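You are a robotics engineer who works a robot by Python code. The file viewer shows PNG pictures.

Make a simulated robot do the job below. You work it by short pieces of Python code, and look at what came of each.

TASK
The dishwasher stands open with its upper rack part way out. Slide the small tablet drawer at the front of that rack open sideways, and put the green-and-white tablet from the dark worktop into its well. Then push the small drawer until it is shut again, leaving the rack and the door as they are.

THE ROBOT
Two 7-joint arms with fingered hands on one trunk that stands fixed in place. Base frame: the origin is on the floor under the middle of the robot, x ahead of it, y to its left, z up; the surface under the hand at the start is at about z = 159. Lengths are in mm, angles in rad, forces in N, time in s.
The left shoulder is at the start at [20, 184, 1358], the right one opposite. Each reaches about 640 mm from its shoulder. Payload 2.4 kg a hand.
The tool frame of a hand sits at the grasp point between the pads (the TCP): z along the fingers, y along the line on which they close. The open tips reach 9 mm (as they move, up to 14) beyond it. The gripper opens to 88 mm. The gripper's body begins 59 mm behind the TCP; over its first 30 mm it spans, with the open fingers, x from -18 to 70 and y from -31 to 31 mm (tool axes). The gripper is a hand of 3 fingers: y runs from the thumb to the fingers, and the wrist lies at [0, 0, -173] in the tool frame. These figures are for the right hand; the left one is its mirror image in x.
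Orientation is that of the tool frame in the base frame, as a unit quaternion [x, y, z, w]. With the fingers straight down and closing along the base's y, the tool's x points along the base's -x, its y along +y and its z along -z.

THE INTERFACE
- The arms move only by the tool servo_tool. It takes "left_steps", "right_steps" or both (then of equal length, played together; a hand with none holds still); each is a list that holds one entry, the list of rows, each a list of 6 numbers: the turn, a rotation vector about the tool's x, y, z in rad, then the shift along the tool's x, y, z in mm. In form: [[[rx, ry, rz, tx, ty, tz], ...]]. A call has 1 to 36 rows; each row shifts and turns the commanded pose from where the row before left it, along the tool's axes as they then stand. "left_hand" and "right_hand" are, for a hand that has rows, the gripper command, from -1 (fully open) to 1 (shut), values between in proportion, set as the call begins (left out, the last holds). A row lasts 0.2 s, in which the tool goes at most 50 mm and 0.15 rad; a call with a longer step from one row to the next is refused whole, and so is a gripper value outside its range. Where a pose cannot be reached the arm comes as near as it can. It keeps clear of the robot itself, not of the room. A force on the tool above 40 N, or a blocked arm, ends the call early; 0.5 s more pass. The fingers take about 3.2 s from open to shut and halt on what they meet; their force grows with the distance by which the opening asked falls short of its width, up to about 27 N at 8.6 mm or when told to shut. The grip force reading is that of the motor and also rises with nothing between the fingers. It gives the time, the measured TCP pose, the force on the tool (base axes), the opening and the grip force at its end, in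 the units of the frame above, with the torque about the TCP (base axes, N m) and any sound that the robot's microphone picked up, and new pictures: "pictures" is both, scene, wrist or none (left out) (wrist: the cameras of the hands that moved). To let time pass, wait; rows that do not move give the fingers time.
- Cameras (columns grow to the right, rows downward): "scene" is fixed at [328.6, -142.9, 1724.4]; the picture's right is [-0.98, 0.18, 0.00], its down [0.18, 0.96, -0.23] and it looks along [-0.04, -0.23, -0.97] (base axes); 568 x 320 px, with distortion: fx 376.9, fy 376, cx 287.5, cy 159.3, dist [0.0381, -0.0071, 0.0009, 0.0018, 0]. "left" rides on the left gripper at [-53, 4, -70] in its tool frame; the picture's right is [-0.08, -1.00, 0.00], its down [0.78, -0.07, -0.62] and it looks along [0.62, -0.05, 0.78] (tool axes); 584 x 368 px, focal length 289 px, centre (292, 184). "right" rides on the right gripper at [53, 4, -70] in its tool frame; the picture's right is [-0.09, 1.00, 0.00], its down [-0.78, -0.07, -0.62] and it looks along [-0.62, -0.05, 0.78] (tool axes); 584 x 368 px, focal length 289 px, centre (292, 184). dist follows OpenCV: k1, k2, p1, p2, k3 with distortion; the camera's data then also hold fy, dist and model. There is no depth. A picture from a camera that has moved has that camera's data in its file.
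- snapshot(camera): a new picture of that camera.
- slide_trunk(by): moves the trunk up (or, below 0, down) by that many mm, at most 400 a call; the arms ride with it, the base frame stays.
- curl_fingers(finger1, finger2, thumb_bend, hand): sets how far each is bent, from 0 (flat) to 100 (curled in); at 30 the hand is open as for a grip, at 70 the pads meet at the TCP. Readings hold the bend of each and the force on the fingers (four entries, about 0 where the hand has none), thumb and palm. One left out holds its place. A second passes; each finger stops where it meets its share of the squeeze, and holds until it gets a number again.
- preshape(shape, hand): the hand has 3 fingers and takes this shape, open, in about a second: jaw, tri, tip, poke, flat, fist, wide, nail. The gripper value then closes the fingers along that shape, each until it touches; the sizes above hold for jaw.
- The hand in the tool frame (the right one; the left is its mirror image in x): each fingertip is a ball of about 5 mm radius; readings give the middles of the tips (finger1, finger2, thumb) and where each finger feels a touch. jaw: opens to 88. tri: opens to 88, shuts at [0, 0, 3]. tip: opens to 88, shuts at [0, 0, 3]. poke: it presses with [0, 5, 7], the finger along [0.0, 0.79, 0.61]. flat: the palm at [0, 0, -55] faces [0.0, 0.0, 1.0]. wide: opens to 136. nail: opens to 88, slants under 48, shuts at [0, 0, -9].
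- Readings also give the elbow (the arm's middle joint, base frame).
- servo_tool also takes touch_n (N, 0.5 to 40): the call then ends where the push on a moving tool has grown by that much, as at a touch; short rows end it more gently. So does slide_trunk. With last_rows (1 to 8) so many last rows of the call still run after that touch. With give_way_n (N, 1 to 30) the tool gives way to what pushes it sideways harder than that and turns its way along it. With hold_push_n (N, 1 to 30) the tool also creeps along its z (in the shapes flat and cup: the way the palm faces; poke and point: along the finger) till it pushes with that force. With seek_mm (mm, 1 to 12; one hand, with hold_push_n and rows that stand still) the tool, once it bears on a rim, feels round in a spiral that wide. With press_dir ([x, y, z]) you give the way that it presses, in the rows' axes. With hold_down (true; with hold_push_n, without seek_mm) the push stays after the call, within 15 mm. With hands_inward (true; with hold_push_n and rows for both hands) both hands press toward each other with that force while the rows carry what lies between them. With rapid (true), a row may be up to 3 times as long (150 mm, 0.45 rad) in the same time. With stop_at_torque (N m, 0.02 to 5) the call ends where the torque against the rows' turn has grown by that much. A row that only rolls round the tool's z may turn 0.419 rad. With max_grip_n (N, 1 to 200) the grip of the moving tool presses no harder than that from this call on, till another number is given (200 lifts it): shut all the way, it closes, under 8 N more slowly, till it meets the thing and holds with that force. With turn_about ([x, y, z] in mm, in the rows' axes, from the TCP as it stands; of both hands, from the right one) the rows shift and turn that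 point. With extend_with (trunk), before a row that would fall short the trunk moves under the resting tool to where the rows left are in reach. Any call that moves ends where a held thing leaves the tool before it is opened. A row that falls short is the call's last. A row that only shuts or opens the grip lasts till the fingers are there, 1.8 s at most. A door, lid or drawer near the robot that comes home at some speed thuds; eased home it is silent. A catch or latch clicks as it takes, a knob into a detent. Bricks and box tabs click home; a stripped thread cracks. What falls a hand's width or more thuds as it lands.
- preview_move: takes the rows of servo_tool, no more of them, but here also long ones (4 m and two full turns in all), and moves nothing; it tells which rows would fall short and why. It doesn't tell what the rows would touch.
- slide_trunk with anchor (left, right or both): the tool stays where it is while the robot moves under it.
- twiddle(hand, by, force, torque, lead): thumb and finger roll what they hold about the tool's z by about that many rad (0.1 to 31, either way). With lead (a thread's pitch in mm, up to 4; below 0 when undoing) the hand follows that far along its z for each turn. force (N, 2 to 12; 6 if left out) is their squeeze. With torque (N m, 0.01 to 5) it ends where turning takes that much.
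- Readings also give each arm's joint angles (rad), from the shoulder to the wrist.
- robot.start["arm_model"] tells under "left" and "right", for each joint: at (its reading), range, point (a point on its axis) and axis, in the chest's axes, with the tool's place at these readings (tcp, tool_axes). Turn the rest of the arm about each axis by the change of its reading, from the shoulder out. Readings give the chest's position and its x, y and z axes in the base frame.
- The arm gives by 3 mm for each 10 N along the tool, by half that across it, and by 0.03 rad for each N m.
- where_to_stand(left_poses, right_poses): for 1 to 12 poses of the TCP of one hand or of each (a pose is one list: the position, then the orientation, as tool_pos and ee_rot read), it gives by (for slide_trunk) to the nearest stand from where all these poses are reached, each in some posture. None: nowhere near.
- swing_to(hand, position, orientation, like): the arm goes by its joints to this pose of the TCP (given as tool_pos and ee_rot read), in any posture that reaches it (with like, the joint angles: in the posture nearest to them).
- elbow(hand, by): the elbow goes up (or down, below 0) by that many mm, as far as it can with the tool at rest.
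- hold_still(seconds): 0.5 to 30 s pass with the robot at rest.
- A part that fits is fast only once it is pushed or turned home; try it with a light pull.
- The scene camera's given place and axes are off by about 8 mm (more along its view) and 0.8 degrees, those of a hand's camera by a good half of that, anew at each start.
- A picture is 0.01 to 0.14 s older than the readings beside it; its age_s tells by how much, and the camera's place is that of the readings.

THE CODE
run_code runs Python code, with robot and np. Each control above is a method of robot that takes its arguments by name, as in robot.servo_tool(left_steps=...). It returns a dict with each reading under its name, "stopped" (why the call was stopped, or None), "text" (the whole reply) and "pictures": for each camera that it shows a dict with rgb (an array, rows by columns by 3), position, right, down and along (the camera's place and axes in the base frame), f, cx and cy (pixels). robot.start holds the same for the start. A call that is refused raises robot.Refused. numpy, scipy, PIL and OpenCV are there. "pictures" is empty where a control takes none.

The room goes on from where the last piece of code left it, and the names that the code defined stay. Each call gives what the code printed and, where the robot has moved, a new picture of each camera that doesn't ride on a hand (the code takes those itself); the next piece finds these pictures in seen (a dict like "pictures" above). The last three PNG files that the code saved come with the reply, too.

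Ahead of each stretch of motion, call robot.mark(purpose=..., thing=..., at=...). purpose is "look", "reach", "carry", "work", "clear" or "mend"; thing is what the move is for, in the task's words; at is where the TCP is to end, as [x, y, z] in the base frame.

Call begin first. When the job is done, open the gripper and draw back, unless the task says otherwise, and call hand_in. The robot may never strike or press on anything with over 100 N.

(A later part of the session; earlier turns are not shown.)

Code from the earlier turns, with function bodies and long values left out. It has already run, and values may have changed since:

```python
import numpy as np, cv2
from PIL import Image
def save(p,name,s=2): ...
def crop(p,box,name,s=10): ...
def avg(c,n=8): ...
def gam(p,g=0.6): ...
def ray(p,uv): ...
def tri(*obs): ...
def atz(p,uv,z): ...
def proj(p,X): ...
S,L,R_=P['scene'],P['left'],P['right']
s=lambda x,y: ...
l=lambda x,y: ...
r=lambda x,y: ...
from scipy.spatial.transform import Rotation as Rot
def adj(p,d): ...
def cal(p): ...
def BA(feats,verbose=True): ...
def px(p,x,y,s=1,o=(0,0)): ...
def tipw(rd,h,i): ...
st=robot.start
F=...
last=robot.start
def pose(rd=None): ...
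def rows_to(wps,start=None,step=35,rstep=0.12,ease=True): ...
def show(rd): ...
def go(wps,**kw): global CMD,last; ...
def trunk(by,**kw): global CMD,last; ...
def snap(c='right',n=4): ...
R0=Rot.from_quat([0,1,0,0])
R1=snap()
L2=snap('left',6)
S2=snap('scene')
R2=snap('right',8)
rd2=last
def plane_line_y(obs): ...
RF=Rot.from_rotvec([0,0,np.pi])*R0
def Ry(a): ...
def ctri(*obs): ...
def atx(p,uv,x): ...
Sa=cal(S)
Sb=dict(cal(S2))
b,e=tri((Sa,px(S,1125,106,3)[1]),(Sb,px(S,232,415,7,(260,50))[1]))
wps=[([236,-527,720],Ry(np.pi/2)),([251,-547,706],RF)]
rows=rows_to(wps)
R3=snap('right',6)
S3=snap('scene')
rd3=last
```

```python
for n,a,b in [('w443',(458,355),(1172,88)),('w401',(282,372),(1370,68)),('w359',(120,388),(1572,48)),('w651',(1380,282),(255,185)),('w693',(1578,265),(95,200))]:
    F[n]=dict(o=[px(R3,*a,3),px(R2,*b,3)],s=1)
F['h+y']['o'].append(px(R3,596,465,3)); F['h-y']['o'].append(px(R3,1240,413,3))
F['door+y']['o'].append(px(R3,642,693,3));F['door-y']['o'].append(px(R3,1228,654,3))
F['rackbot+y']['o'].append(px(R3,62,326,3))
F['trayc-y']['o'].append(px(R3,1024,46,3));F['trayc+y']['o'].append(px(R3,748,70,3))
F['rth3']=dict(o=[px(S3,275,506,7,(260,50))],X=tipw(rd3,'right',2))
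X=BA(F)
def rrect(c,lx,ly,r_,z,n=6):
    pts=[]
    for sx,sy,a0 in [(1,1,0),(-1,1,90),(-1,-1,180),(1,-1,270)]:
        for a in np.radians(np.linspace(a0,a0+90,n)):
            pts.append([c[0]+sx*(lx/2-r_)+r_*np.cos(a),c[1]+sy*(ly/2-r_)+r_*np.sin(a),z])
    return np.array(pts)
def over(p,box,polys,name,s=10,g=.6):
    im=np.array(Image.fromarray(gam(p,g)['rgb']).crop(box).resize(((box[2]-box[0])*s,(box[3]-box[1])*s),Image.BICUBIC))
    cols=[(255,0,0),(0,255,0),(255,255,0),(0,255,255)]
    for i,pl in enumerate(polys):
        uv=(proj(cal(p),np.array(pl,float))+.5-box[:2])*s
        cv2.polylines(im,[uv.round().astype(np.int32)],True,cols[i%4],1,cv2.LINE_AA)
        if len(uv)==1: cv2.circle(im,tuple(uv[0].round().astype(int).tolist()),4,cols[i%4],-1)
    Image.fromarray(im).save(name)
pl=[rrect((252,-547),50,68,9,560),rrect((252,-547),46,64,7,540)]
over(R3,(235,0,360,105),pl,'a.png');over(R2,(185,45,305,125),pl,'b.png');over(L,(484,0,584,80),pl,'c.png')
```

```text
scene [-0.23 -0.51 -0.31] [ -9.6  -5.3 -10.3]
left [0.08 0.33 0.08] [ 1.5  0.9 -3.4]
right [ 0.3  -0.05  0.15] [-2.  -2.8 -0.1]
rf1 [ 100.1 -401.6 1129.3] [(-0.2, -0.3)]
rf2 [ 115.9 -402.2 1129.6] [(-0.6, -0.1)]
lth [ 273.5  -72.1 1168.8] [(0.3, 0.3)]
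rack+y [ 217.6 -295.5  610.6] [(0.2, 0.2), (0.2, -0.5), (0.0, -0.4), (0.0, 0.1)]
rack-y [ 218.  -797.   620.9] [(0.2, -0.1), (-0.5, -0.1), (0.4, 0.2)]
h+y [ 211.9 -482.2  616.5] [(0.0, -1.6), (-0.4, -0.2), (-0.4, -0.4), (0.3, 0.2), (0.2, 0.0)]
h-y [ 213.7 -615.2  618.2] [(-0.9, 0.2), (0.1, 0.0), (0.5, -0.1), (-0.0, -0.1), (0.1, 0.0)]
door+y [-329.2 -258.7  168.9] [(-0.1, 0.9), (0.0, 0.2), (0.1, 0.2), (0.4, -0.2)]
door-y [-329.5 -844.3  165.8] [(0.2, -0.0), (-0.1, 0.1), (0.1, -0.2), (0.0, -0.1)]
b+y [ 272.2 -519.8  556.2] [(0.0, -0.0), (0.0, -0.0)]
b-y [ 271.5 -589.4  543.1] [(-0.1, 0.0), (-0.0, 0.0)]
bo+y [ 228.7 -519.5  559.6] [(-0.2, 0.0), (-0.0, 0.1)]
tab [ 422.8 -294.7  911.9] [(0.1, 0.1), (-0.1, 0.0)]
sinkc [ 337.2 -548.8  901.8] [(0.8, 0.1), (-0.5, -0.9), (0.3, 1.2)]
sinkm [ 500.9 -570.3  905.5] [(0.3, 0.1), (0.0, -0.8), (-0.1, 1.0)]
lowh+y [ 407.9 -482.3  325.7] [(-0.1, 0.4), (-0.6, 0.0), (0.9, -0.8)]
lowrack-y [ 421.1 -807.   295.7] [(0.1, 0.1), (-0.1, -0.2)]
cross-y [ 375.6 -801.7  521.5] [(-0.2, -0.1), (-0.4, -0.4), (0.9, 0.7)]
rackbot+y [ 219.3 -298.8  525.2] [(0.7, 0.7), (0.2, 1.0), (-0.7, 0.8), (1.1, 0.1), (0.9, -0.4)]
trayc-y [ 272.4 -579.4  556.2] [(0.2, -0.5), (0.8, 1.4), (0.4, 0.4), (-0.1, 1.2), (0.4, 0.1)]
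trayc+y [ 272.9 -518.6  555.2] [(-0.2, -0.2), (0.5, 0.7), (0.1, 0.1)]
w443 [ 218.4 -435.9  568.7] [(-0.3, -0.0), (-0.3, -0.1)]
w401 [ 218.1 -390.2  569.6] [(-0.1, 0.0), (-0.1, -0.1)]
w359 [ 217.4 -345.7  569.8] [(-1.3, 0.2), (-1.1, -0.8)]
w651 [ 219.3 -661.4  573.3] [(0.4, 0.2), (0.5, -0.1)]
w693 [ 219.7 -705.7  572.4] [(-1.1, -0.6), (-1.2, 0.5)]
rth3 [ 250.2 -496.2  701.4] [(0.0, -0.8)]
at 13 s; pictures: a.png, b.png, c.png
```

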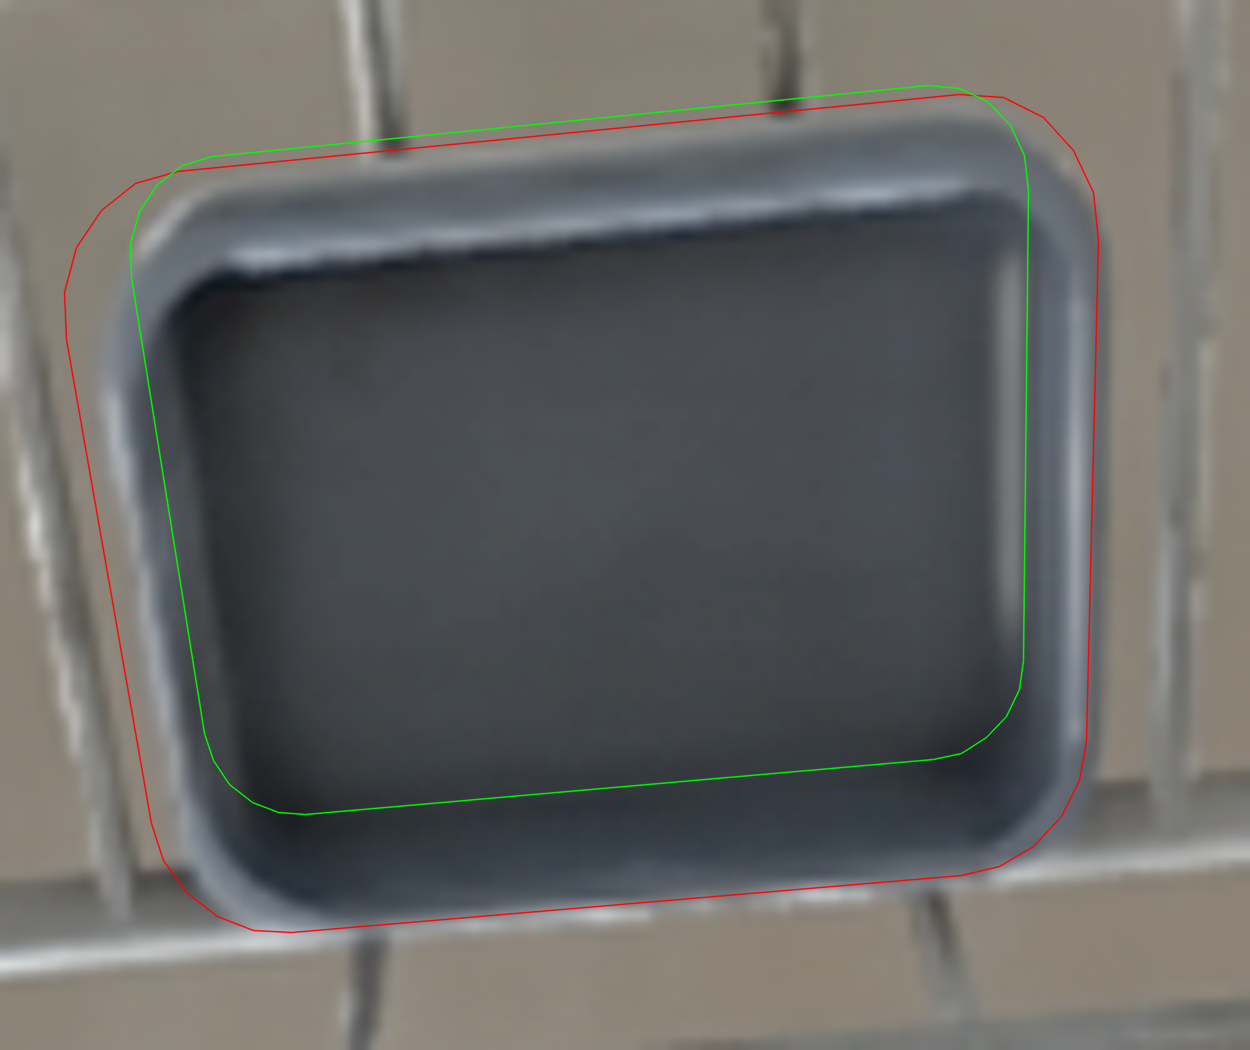

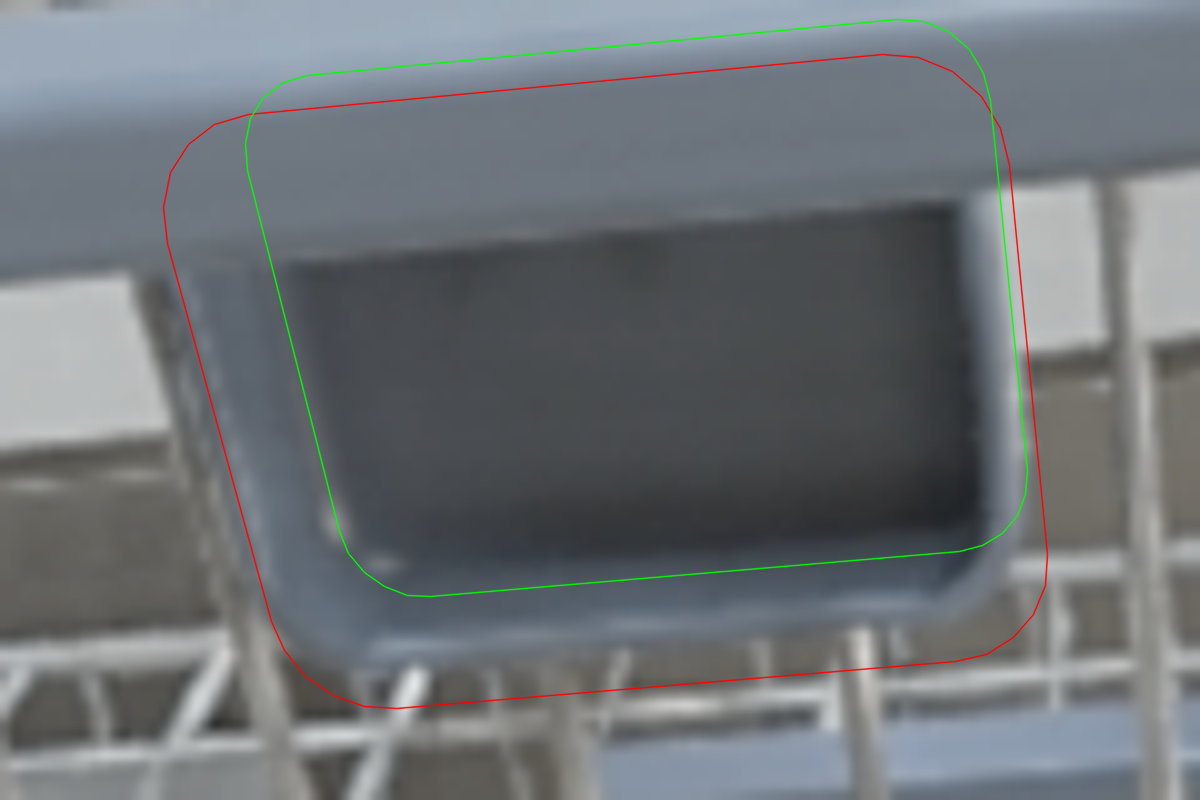

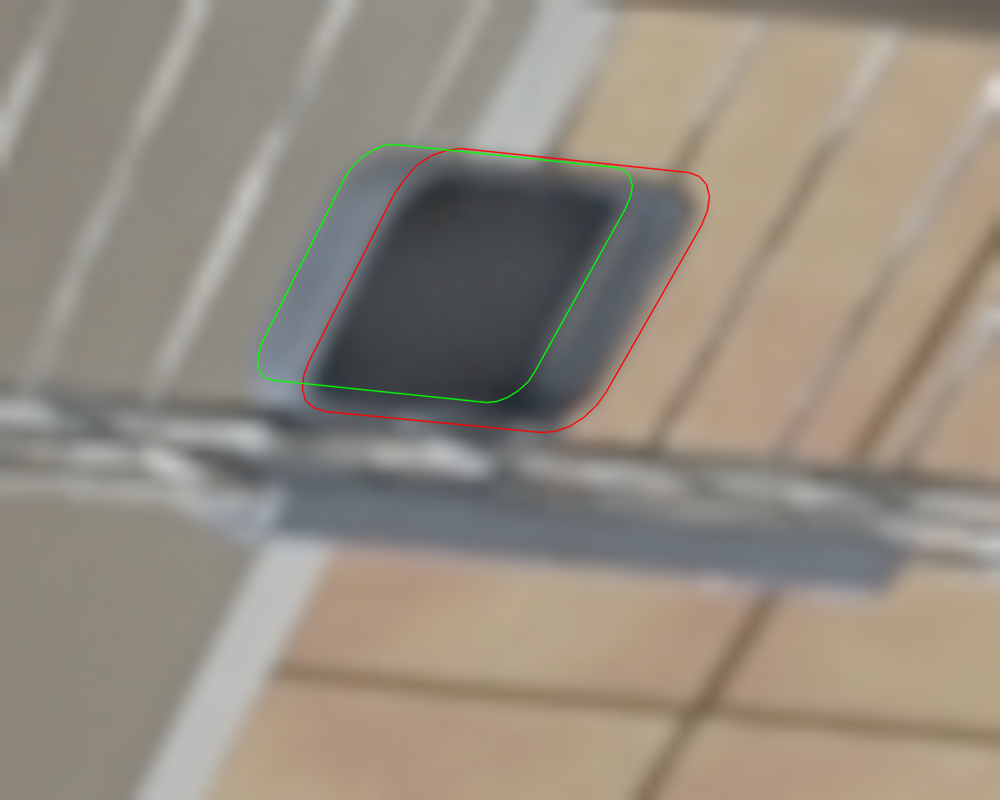

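```python
robot.mark(purpose='reach',thing='small tablet drawer',at=[251,-548,552])
trunk(-110)
R4=snap('right',6);rd4=last
pl=[rrect((250,-549),46,68,9,555),rrect((250,-549),42,64,7,536)]
over(R4,(0,0,584,368),pl,'a.png',3,.7)
```

```text
stopped None
t 14.6
right_tool_pos [248.7, -547.4, 595.7]
right_ee_rot [1.0, 0.0, -0.004, 0.001]
right_ft_force [-0.2, -1.1, 0.6]
right_gripper_width 87.7
right_finger_force 0.1
right_finger forces [0.0, 0.1, 0.0, 0.0, 0.0, 0.0]
right_fingertips [[8.2, 49.1, 4.0], [-8.2, 48.6, 3.9], [0.3, -50.8, 3.7]]
right_joint angles [1.864, 0.792, -0.672, 0.897, -2.597, 0.977, -2.812]
right_elbow [177.8, -365.9, 872.9]
chest position [0.6, -0.5, 848.2]
at 15 s; pictures: scene, a.png
```

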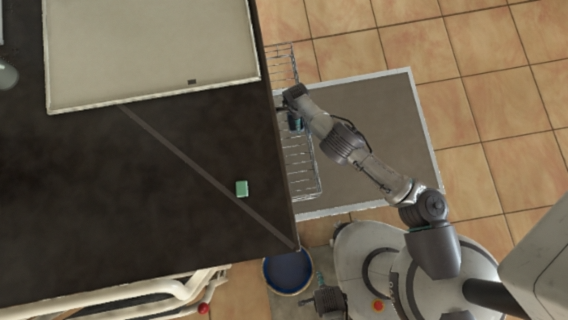

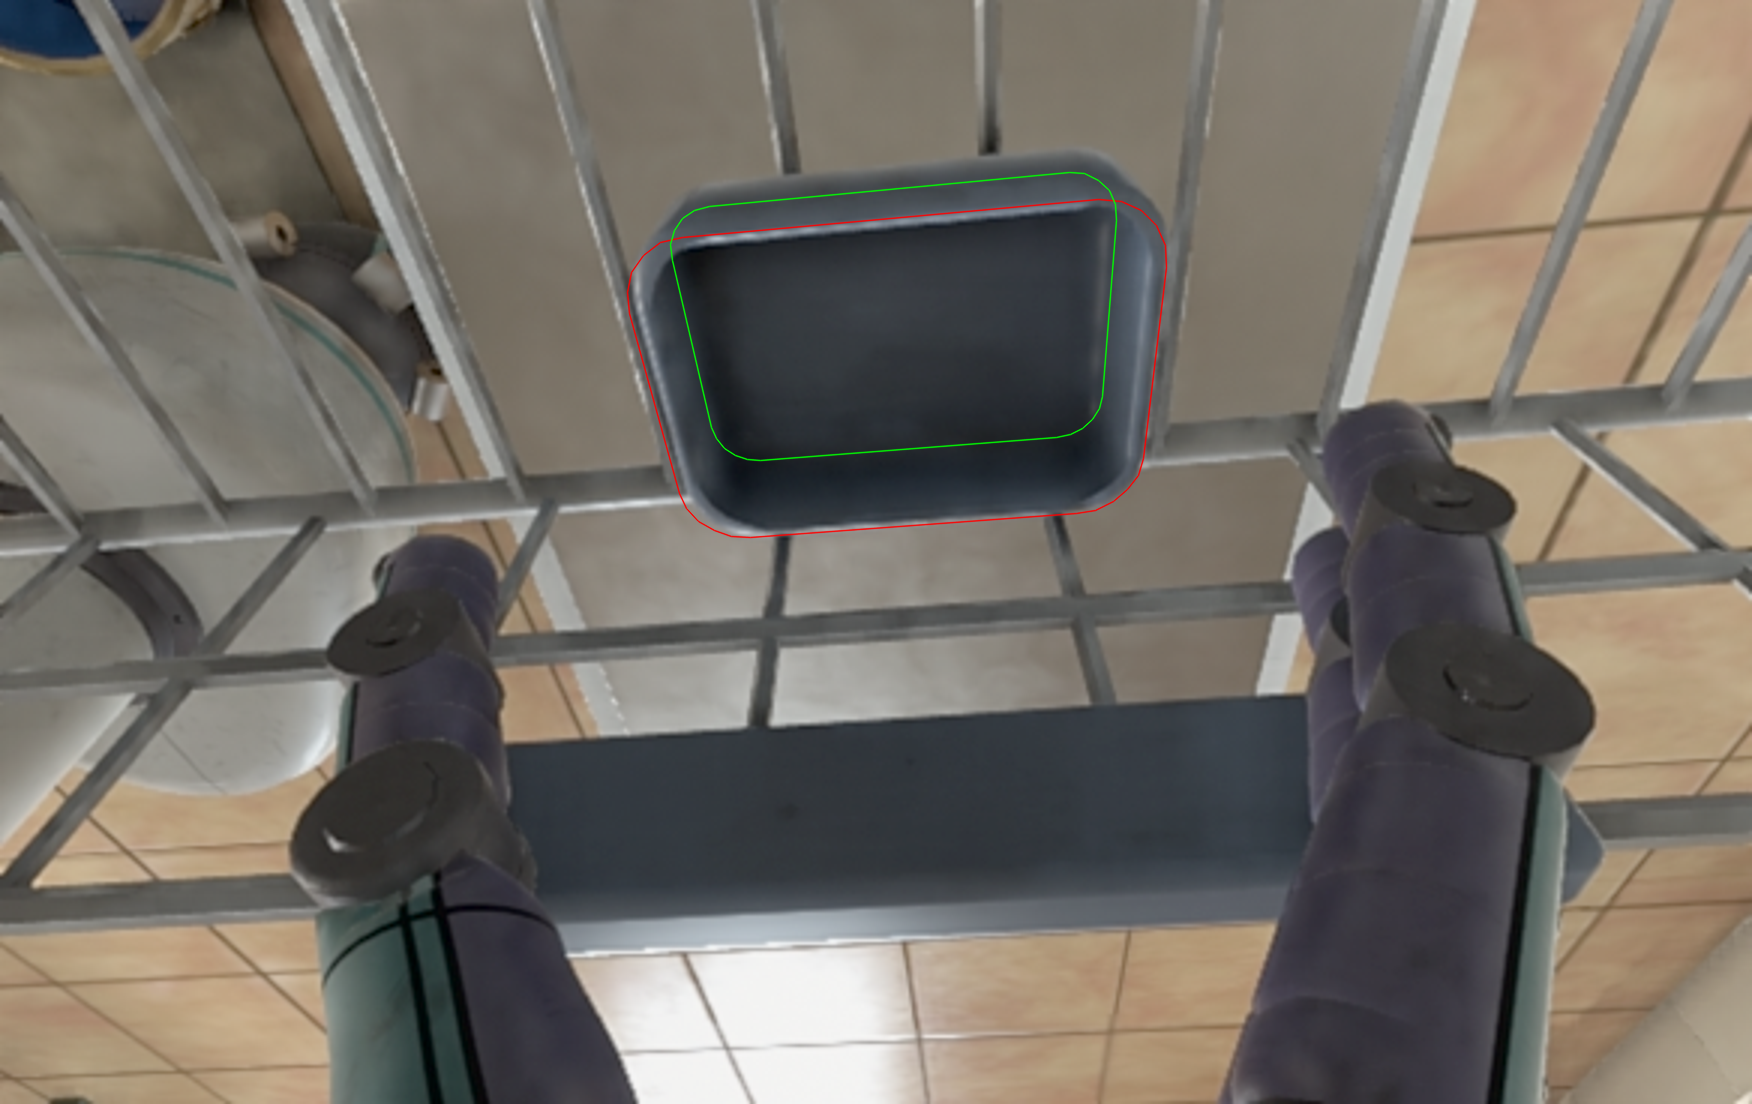

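```python
robot.mark(purpose='reach',thing='small tablet drawer',at=[250,-548,552])
trunk(-44,touch_n=5)
R5=snap('right',4);rd5=last
tips=[[tipw(last,'right',i)] for i in range(3)]
over(R5,(0,0,584,368),pl+tips,'a.png',3,.7)
```

```text
stopped None
t 17.9
right_tool_pos [248.7, -548.5, 551.5]
right_ee_rot [1.0, 0.0, -0.004, 0.001]
right_ft_force [-0.5, 0.1, 0.7]
right_gripper_width 87.7
right_finger_force 0.1
right_finger forces [0.0, 0.0, 0.0, 0.0, 0.0, 0.1]
right_fingertips [[8.2, 49.1, 4.0], [-8.2, 48.6, 3.9], [0.3, -50.8, 3.7]]
right_joint angles [1.866, 0.792, -0.672, 0.894, -2.599, 0.981, -2.81]
right_elbow [174.8, -366.8, 829.1]
chest position [-0.8, -0.3, 804.7]
at 18 s; pictures: scene, a.png
```

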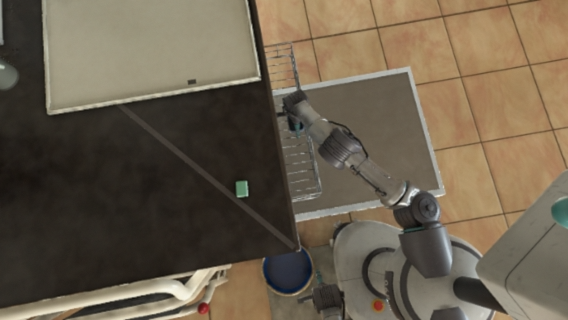

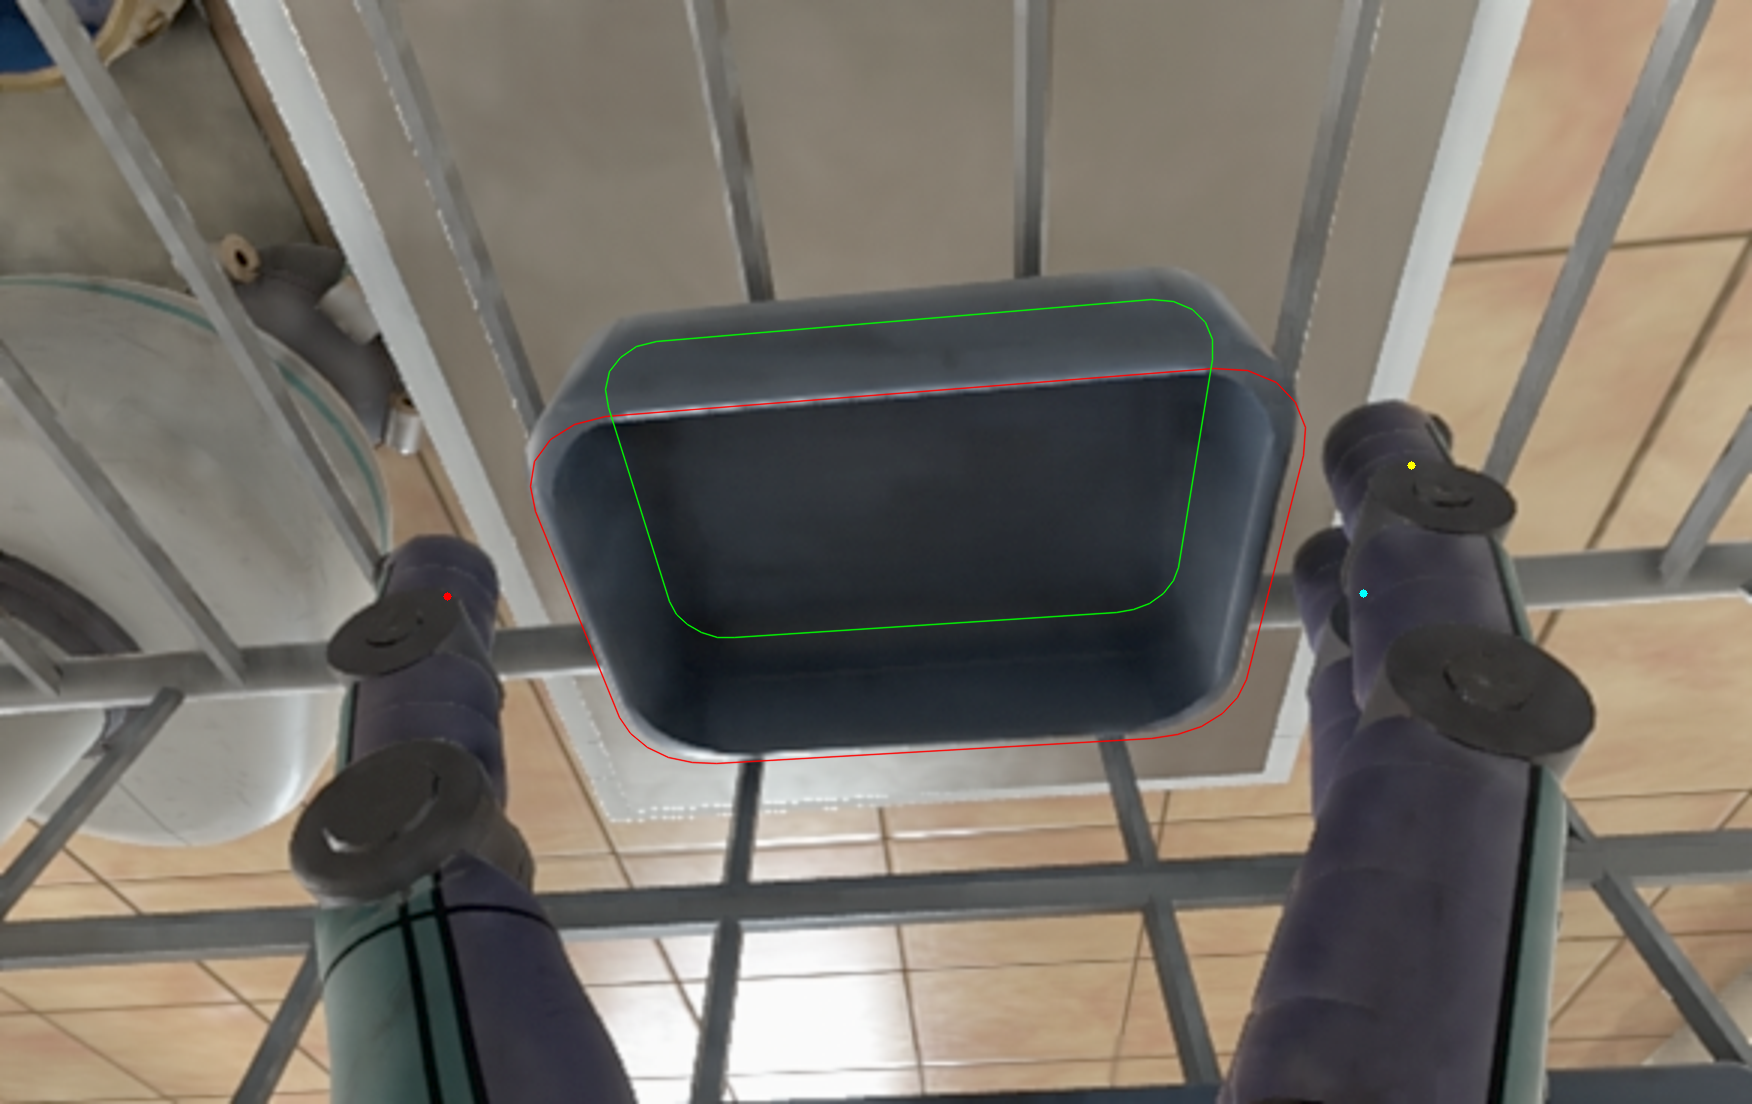

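```python
robot.mark(purpose='reach',thing='small tablet drawer',at=[249,-548.5,552])
last=robot.servo_tool(right_steps=[[[0.]*6]],right_hand=1,max_grip_n=10);show(last)
R6=snap('right',2);rd6=last
over(R6,(0,0,584,368),pl,'a.png',2,.7)
```

```text
stopped None
t 20.1
right_tool_pos [248.6, -548.7, 551.3]
right_ee_rot [1.0, 0.0, -0.004, 0.002]
right_ft_force [1.2, -0.6, 0.3]
right_gripper_width 70.5
right_finger_force 9.9
right_finger forces [4.0, 3.9, 0.0, 0.0, 7.1, 0.0]
right_fingertips [[8.7, 39.5, 3.4], [-7.8, 39.7, 4.2], [0.2, -37.3, 3.0]]
right_joint angles [1.864, 0.792, -0.672, 0.895, -2.599, 0.979, -2.812]
right_elbow [174.9, -365.0, 825.7]
chest position [-0.7, -0.4, 804.8]
>> right joints allow a turn about the tool's z of: [5.934, -0.175]
at 20 s; pictures: scene, a.png
```

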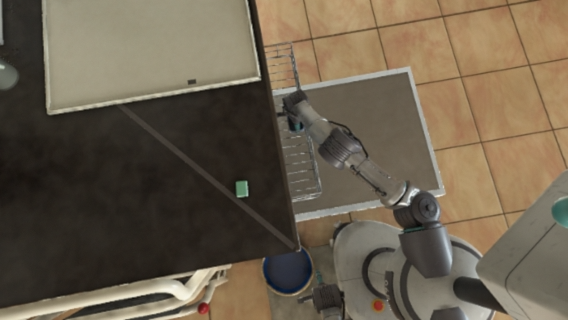

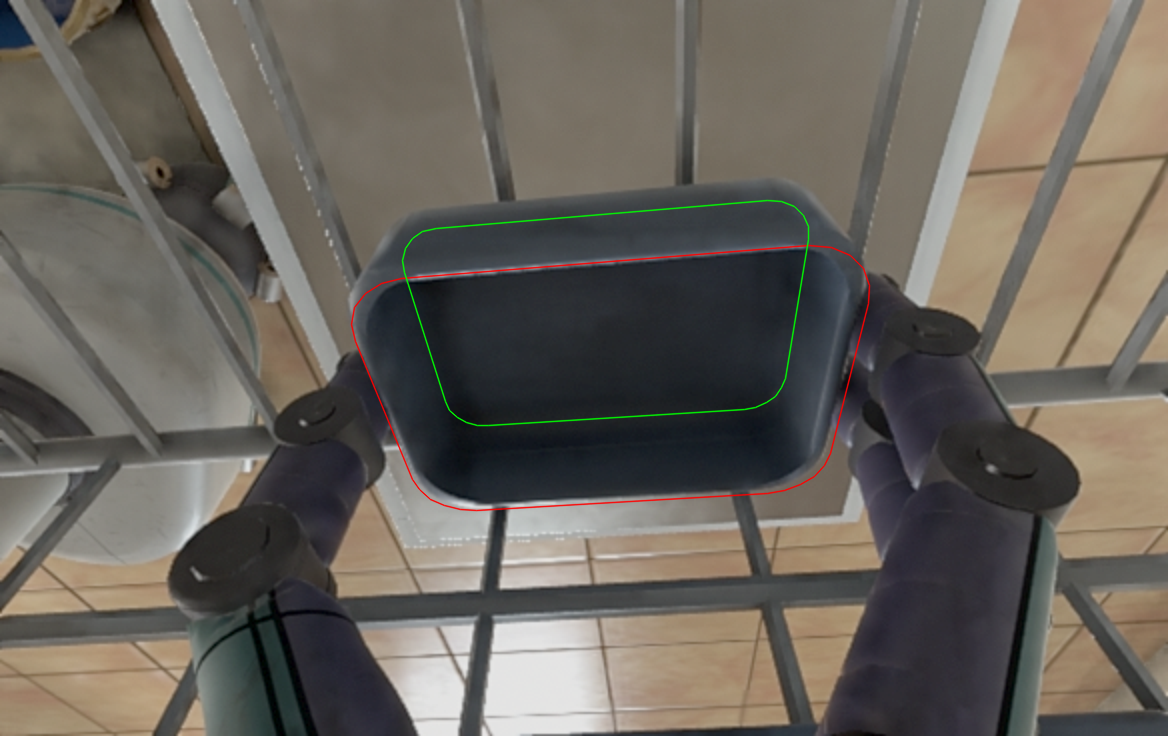

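```python
rows=[[0,0,0,0,-2.,0]]*2+[[0,0,0,0,-4.,0]]*28
print(robot.preview_move(right_steps=[rows])['text'])
robot.mark(purpose='work',thing='small tablet drawer',at=[249,-490,551])
last=robot.servo_tool(right_steps=[rows],touch_n=7);show(last);CMD=list(pose())
R7=snap('right',2);rd7=last
over(R7,(0,0,584,368),pl,'a.png',2,.7)
```

```text
every row is in reach
right fingertips at the last pose, as now bent (base frame): [[258.0, -471.0, 548.0], [242.0, -471.0, 548.0], [250.0, -394.0, 549.0]]
stopped stopped in row 4 (right hand): the force on the tool changed by as much as was asked; the commanded pose now lies on the row's line, as far along as the tool got
t 21.3
right_tool_pos [250.8, -546.6, 551.2]
right_ee_rot [1.0, 0.0, -0.003, 0.002]
right_ft_force [2.1, -6.2, 0.7]
right_gripper_width 71.0
right_finger_force 9.4
right_finger forces [5.4, 5.5, 0.1, 0.0, 5.6, 0.1]
right_fingertips [[9.1, 41.7, 4.0], [-7.5, 41.8, 4.0], [-0.3, -34.9, 3.8]]
right_joint angles [1.88, 0.784, -0.679, 0.923, -2.595, 0.963, -2.817]
right_elbow [179.6, -365.2, 832.2]
chest position [-0.6, -0.6, 804.8]
>> right joints allow a turn about the tool's z of: [5.934, -0.175]
>> stopped in row 4 (right hand): the force on the tool changed by as much as was asked; the commanded pose now lies on the row's line, as far along as the tool got
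at 21 s; pictures: scene, a.png
```

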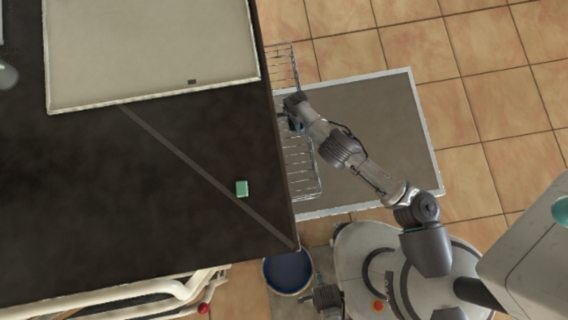

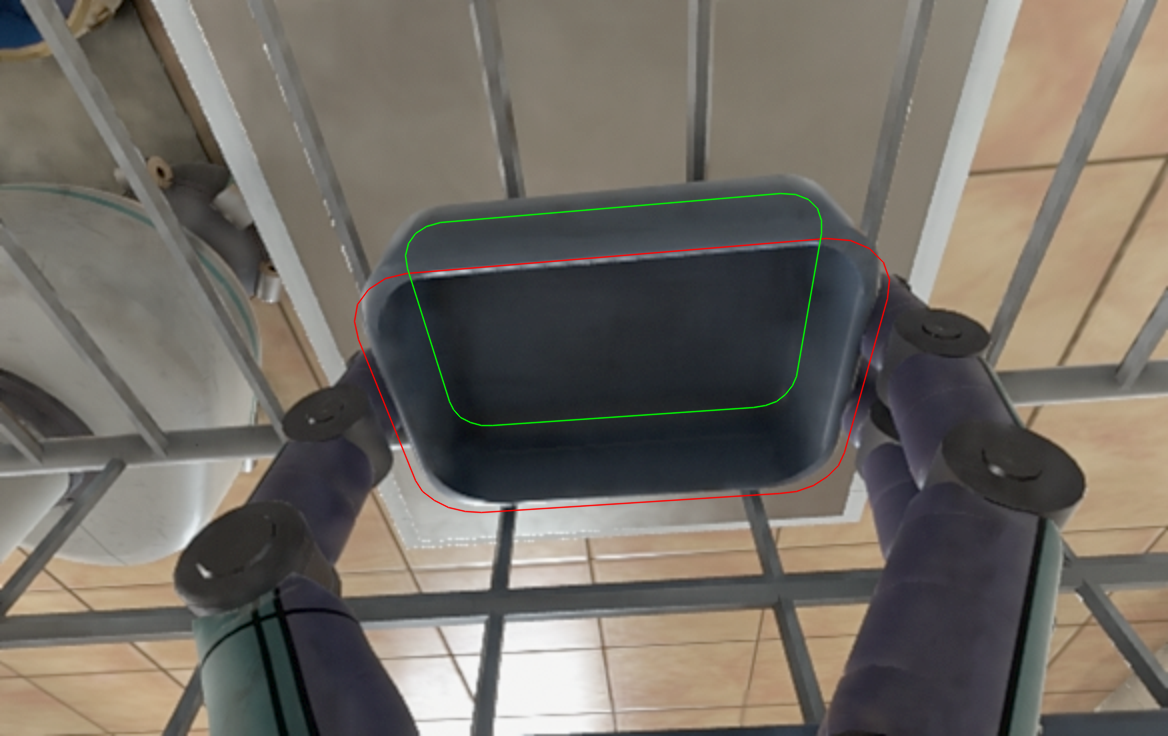

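```python
print(R7['position'],R6['position'],R5['position'])
def Rlean(deg): return Rot.from_rotvec([-np.radians(deg),0,0])*RF
th=np.array([0,-42.,3.5])
p0,_=pose()
tip0=np.array([250.5,p0[1]+42,547.7])
ds=[2,5]+list(range(9,90,4))
wps=[]
for d in ds:
    Rl=Rlean(0.27*d); wps.append((tip0+[0,-d,0]-Rl.apply(th),Rl))
print(robot.preview_move(right_steps=[rows_to(wps)])['text'])
robot.mark(purpose='work',thing='small tablet drawer',at=wps[14][0].round().tolist())
go(wps,right_hand=-0.74,touch_n=12)
R8=snap('right',3);rd8=last
over(R8,(0,0,584,368),pl,'a.png',2,.7)
print(tipw(last,'right',2))
```

```text
[ 302.9 -549.9  618.8] [ 304.4 -551.6  620.4] [ 304.5 -551.5  620.6]
every row is in reach
right fingertips at the last pose, as now bent (base frame): [[258.0, -668.0, 581.0], [242.0, -668.0, 581.0], [250.0, -598.0, 550.0]]
stopped None
t 26.4
right_tool_pos [249.4, -629.3, 567.7]
right_ee_rot [0.979, 0.003, -0.001, 0.203]
right_ft_force [-0.1, 2.9, -1.1]
right_gripper_width 73.5
right_finger_force 0.0
right_finger forces [0.0, 0.0, 0.0, 0.0, 3.0, 0.1]
right_fingertips [[9.1, 41.7, 4.0], [-7.5, 41.8, 4.0], [-0.8, -38.7, 3.8]]
right_joint angles [1.738, 0.792, -0.766, 0.759, -2.578, 0.705, -2.749]
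right_elbow [175.6, -368.1, 810.7]
chest position [-0.7, -0.3, 804.8]
>> right joints allow a turn about the tool's z of: [5.934, -0.349]
[ 248.35408439 -595.30667187  548.82860092]
at 27 s; pictures: scene, a.png
```

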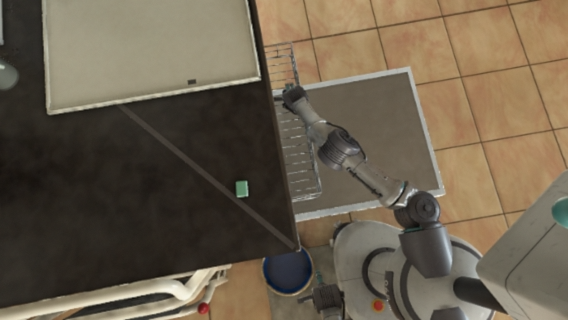

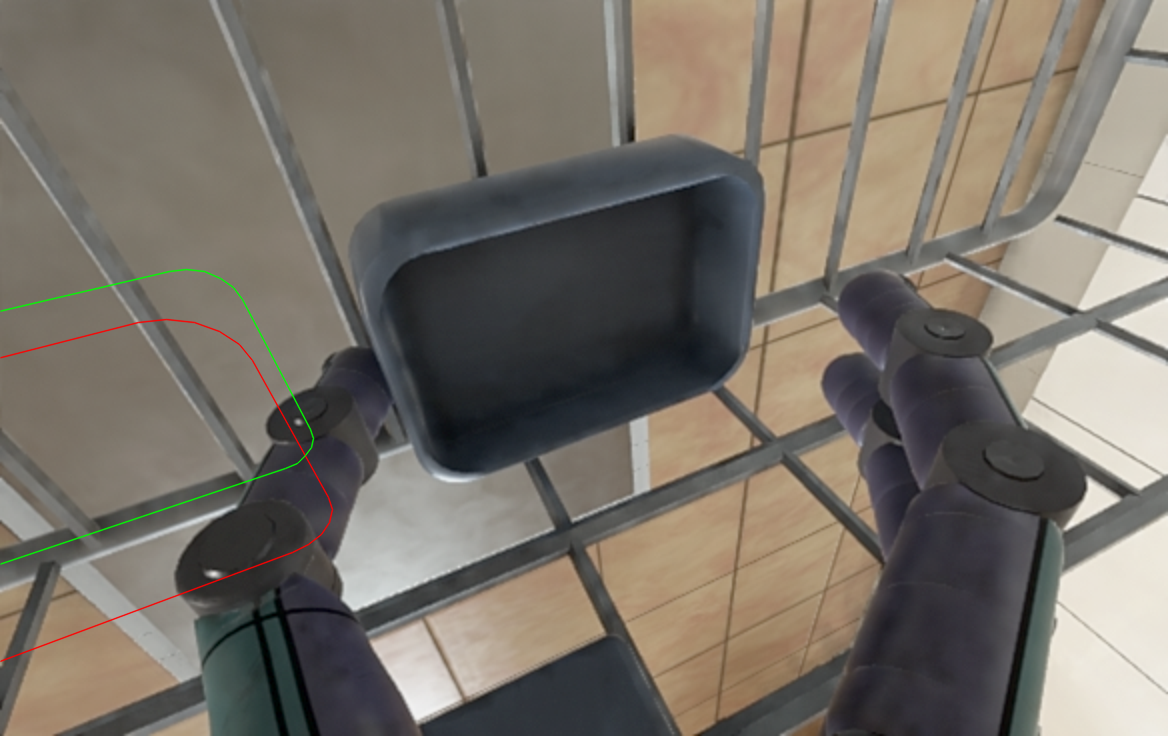

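```python
wps=[]
for d in range(92,141,3):
    Rl=Rlean(0.27*89+0.32*(d-89)); wps.append((tip0+[0,-d,0]-Rl.apply(th),Rl))
print(robot.preview_move(right_steps=[rows_to(wps)])['text'])
robot.mark(purpose='work',thing='small tablet drawer',at=wps[5][0].round().tolist())
go(wps,touch_n=5)
R9=snap('right',3);rd9=last
over(R9,(0,0,584,368),pl,'a.png',2,.7)
print(tipw(last,'right',2))
```

```text
every row is in reach
right fingertips at the last pose, as now bent (base frame): [[258.0, -707.0, 601.0], [242.0, -707.0, 601.0], [250.0, -645.0, 549.0]]
stopped stopped in row 6 (right hand): the force on the tool changed by as much as was asked; the commanded pose now lies on the row's line, as far along as the tool got
t 28.2
right_tool_pos [249.0, -637.3, 569.8]
right_ee_rot [0.971, -0.002, 0.001, 0.237]
right_ft_force [-0.2, 6.6, 0.2]
right_gripper_width 74.5
right_finger_force 0.1
right_finger forces [0.0, 0.0, 0.0, 0.1, 7.7, 0.1]
right_fingertips [[9.1, 41.7, 4.0], [-7.5, 41.8, 4.0], [-0.4, -41.8, 3.0]]
right_joint angles [1.731, 0.777, -0.785, 0.785, -2.567, 0.628, -2.735]
right_elbow [179.6, -365.1, 812.3]
chest position [-0.8, -0.0, 804.8]
>> right joints allow a turn about the tool's z of: [5.934, -0.349]
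>> stopped in row 6 (right hand): the force on the tool changed by as much as was asked; the commanded pose now lies on the row's line, as far along as the tool got
[ 248.78533295 -601.58146304  547.87877659]
at 28 s; pictures: scene, a.png
```

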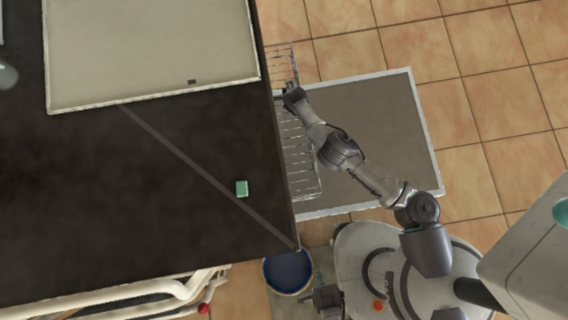

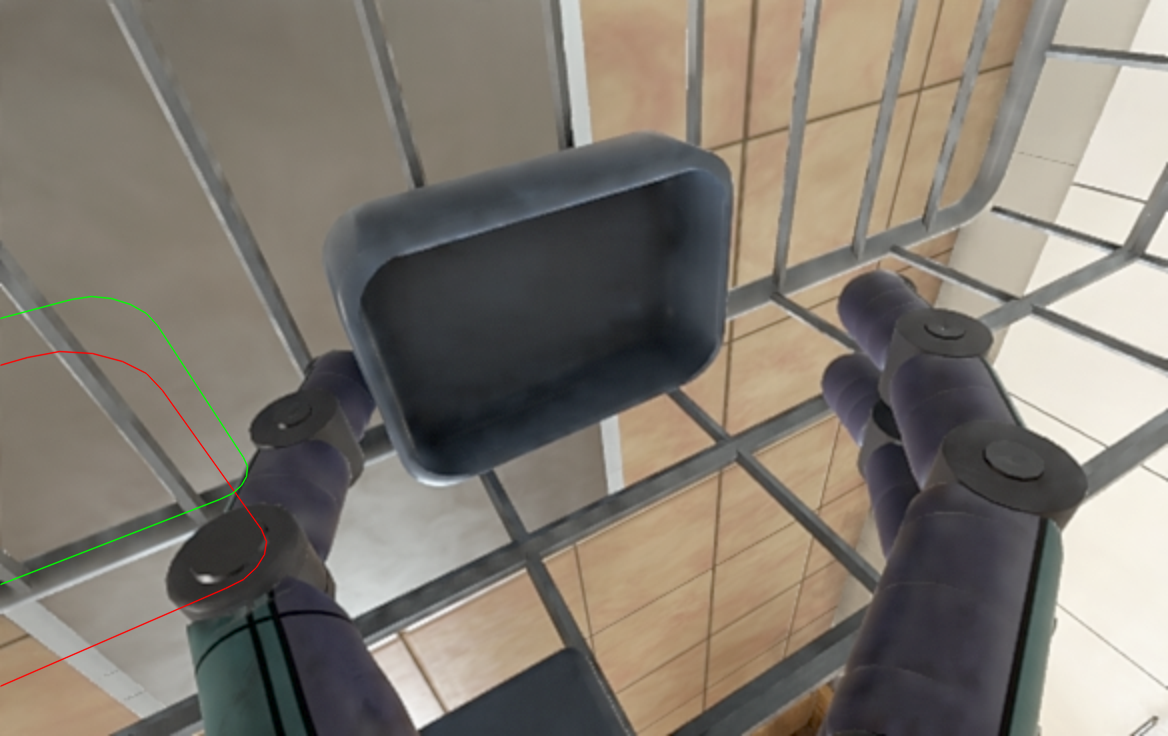

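```python
sp=lambda x,y:px(S,x,y,20,(222,168)); rp=lambda x,y:px(R_,x,y,20,(390,225))
cs=[ctri(sp(480,250),rp(280,398)),ctri(sp(492,545),rp(708,395)),ctri(sp(285,560),rp(635,570)),ctri(sp(268,265),rp(212,572))]
for c in cs: print(c)
C=np.array([c[0] for c in cs]);print(C.mean(0))
ax=(C[1]-C[0]+C[2]-C[3])/2;print('long',ax,np.linalg.norm(ax),np.degrees(np.arctan2(-ax[0],ax[1])));print('short',np.linalg.norm((C[3]-C[0]+C[2]-C[1])/2))
print('bottom',atx(*rp(228,243),C[0][0]))
pl2=[rrect((250,-639.5),46,67.5,9,555),rrect((250,-639.5),42,63,7,533)]
over(R9,(120,30,420,280),pl2,'a.png',4,.6)
Sa=cal(S);Sb=dict(cal(S2));Sb['position']=Sb['position']-(np.array(rd2['right_tool_pos'])-np.array(st['right_tool_pos']))
b,e=tri((Sa,px(S,1125,106,3)[1]),(Sb,px(S,232,415,7,(260,50))[1]));print('bump',R0.inv().apply(b-st['right_tool_pos']),e)
wps=[([249,-628,582],Rlean(27),12),([246,-590,640],Rlean(20),35),([228,-545,700],Rot.from_rotvec([0,0,-.1])*Rlean(9),40),([205,-490,760],Ry(np.radians(168)),40)]
print(robot.preview_move(right_steps=[rows_to(wps)])['text'])
print(robot.where_to_stand(right_poses=[[423,-295,z]+RF.as_quat().tolist() for z in (905,970)])['text'])
crop(gam(S,.7),(360,0,430,90),'b.png',10)
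```

```text
(array([ 409.5, -310.1,  913.6]), [0.3, 0.3])
(array([ 413.1, -277.4,  912.7]), [0.2, 0.2])
(array([ 435.4, -279.2,  912.1]), [0.6, 0.6])
(array([ 432.6, -312.1,  912.1]), [0.5, 0.5])
[ 422.65  -294.7    912.625]
long [ 3.2  32.8  -0.45] 32.9588000388364 -5.572197803963769
short 22.80356331804307
bottom [ 409.5 -309.8  898.4]
bump [-40.9   5.5 -67.3] [1.1, 1.1]
every row is in reach
right fingertips at the last pose, as now bent (base frame): [[205.0, -530.0, 754.0], [189.0, -526.0, 754.0], [214.0, -447.0, 754.0]]
by: 300.0
at 28 s; pictures: scene, a.png, b.png
```

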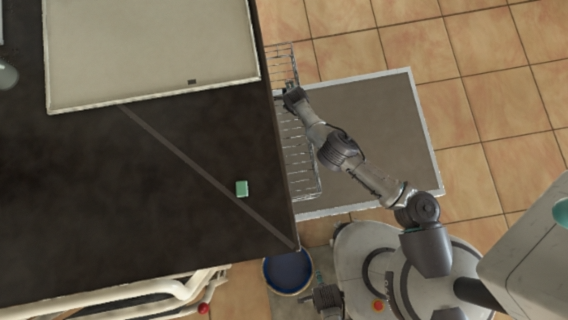

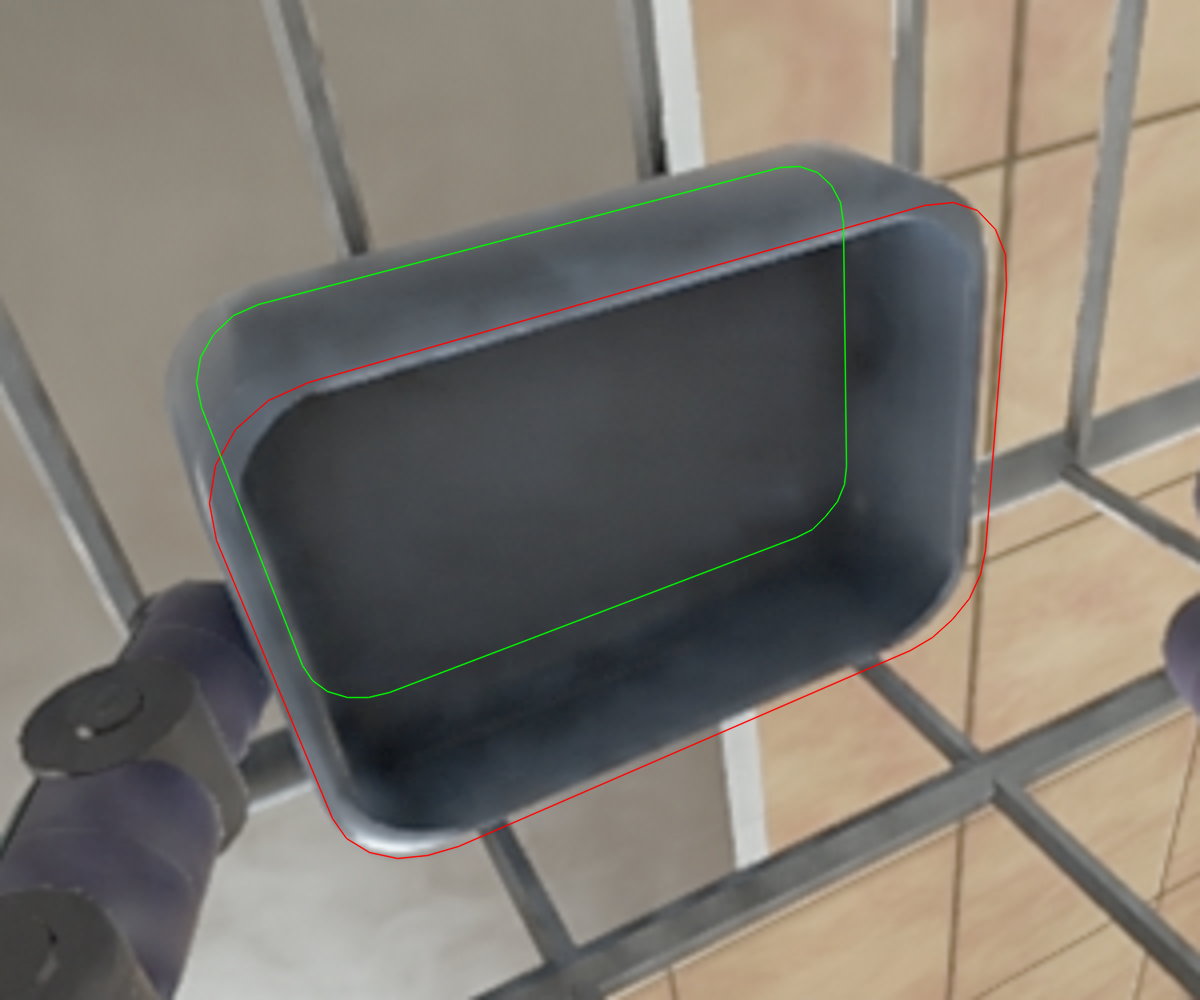

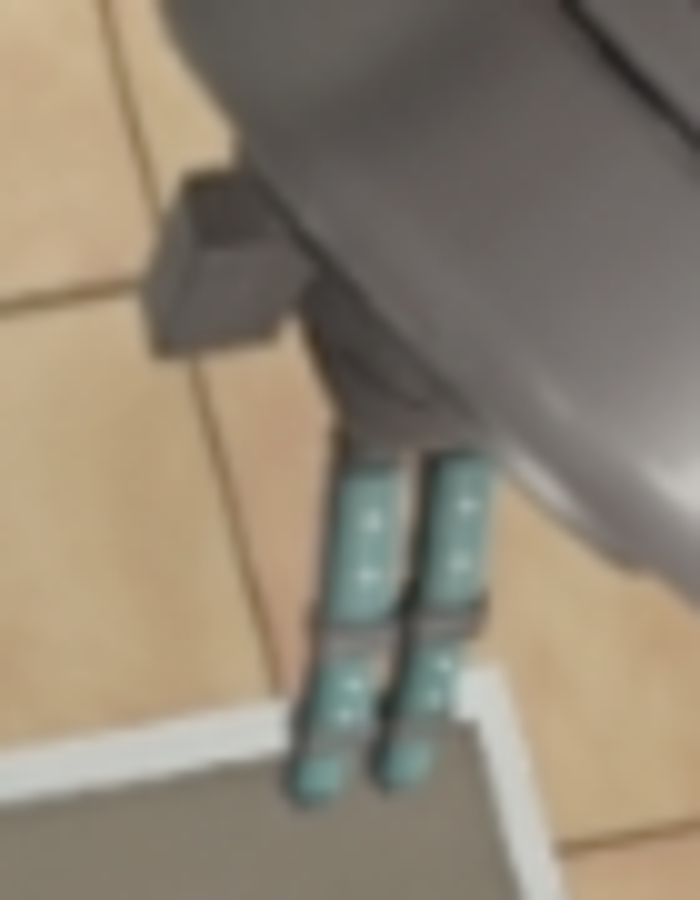

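```python
robot.mark(purpose='clear',thing='small tablet drawer',at=[212,-490,760])
wps=[([249,-630,576],Rlean(27),12),([249,-620,596],Rlean(26),25),([246,-590,640],Rlean(19),35),([232,-545,700],Rot.from_rotvec([0,0,-.1])*Rlean(9),40),([212,-490,760],Ry(np.radians(168)),42)]
go(wps)
assert not last['stopped']
S4=snap('scene');rd10=last
robot.mark(purpose='reach',thing='green-and-white tablet',at=[420,-296,960])
trunk(250)
assert not last['stopped']
RT=Ry(np.radians(174.4))
wps=[([330,-378,1000],Ry(np.radians(172)),42),([400,-312,975],RT,35),([420,-296,958],RT,18)]
print(robot.preview_move(right_steps=[rows_to(wps)])['text'])
crop(gam(S4,.7),(260,50,400,200),'b.png',6)
```

```text
stopped None
t 30.9
right_tool_pos [211.6, -486.3, 755.0]
right_ee_rot [0.995, -0.101, 0.002, 0.01]
right_ft_force [0.0, 0.0, -0.7]
right_gripper_width 75.9
right_finger_force 0.0
right_finger forces [0.0, 0.0, 0.0, 0.1, 0.0, 0.0]
right_fingertips [[8.0, 43.8, 4.1], [-7.6, 44.6, 3.6], [-0.3, -43.6, 3.3]]
right_joint angles [2.534, 0.279, -1.213, 1.477, -2.641, 1.208, -2.733]
right_elbow [155.7, -272.0, 982.0]
chest position [-0.7, -0.3, 804.8]
>> right joints allow a turn about the tool's z of: [6.109, -0.349]
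stopped None
t 34.5
right_tool_pos [210.9, -486.1, 1005.5]
right_ee_rot [0.995, -0.101, 0.002, 0.01]
right_ft_force [0.3, -0.5, 0.9]
right_gripper_width 75.9
right_finger_force 0.1
right_finger forces [0.0, 0.0, 0.0, 0.0, 0.0, 0.0]
right_fingertips [[8.0, 43.8, 4.1], [-7.6, 44.6, 3.6], [-0.3, -43.6, 3.3]]
right_joint angles [2.545, 0.283, -1.201, 1.478, -2.658, 1.199, -2.721]
right_elbow [152.2, -273.9, 1234.1]
chest position [0.4, 0.3, 1052.8]
every row is in reach
right fingertips at the last pose, as now bent (base frame): [[424.0, -341.0, 954.0], [408.0, -339.0, 955.0], [425.0, -253.0, 955.0]]
at 35 s; pictures: scene, b.png
```

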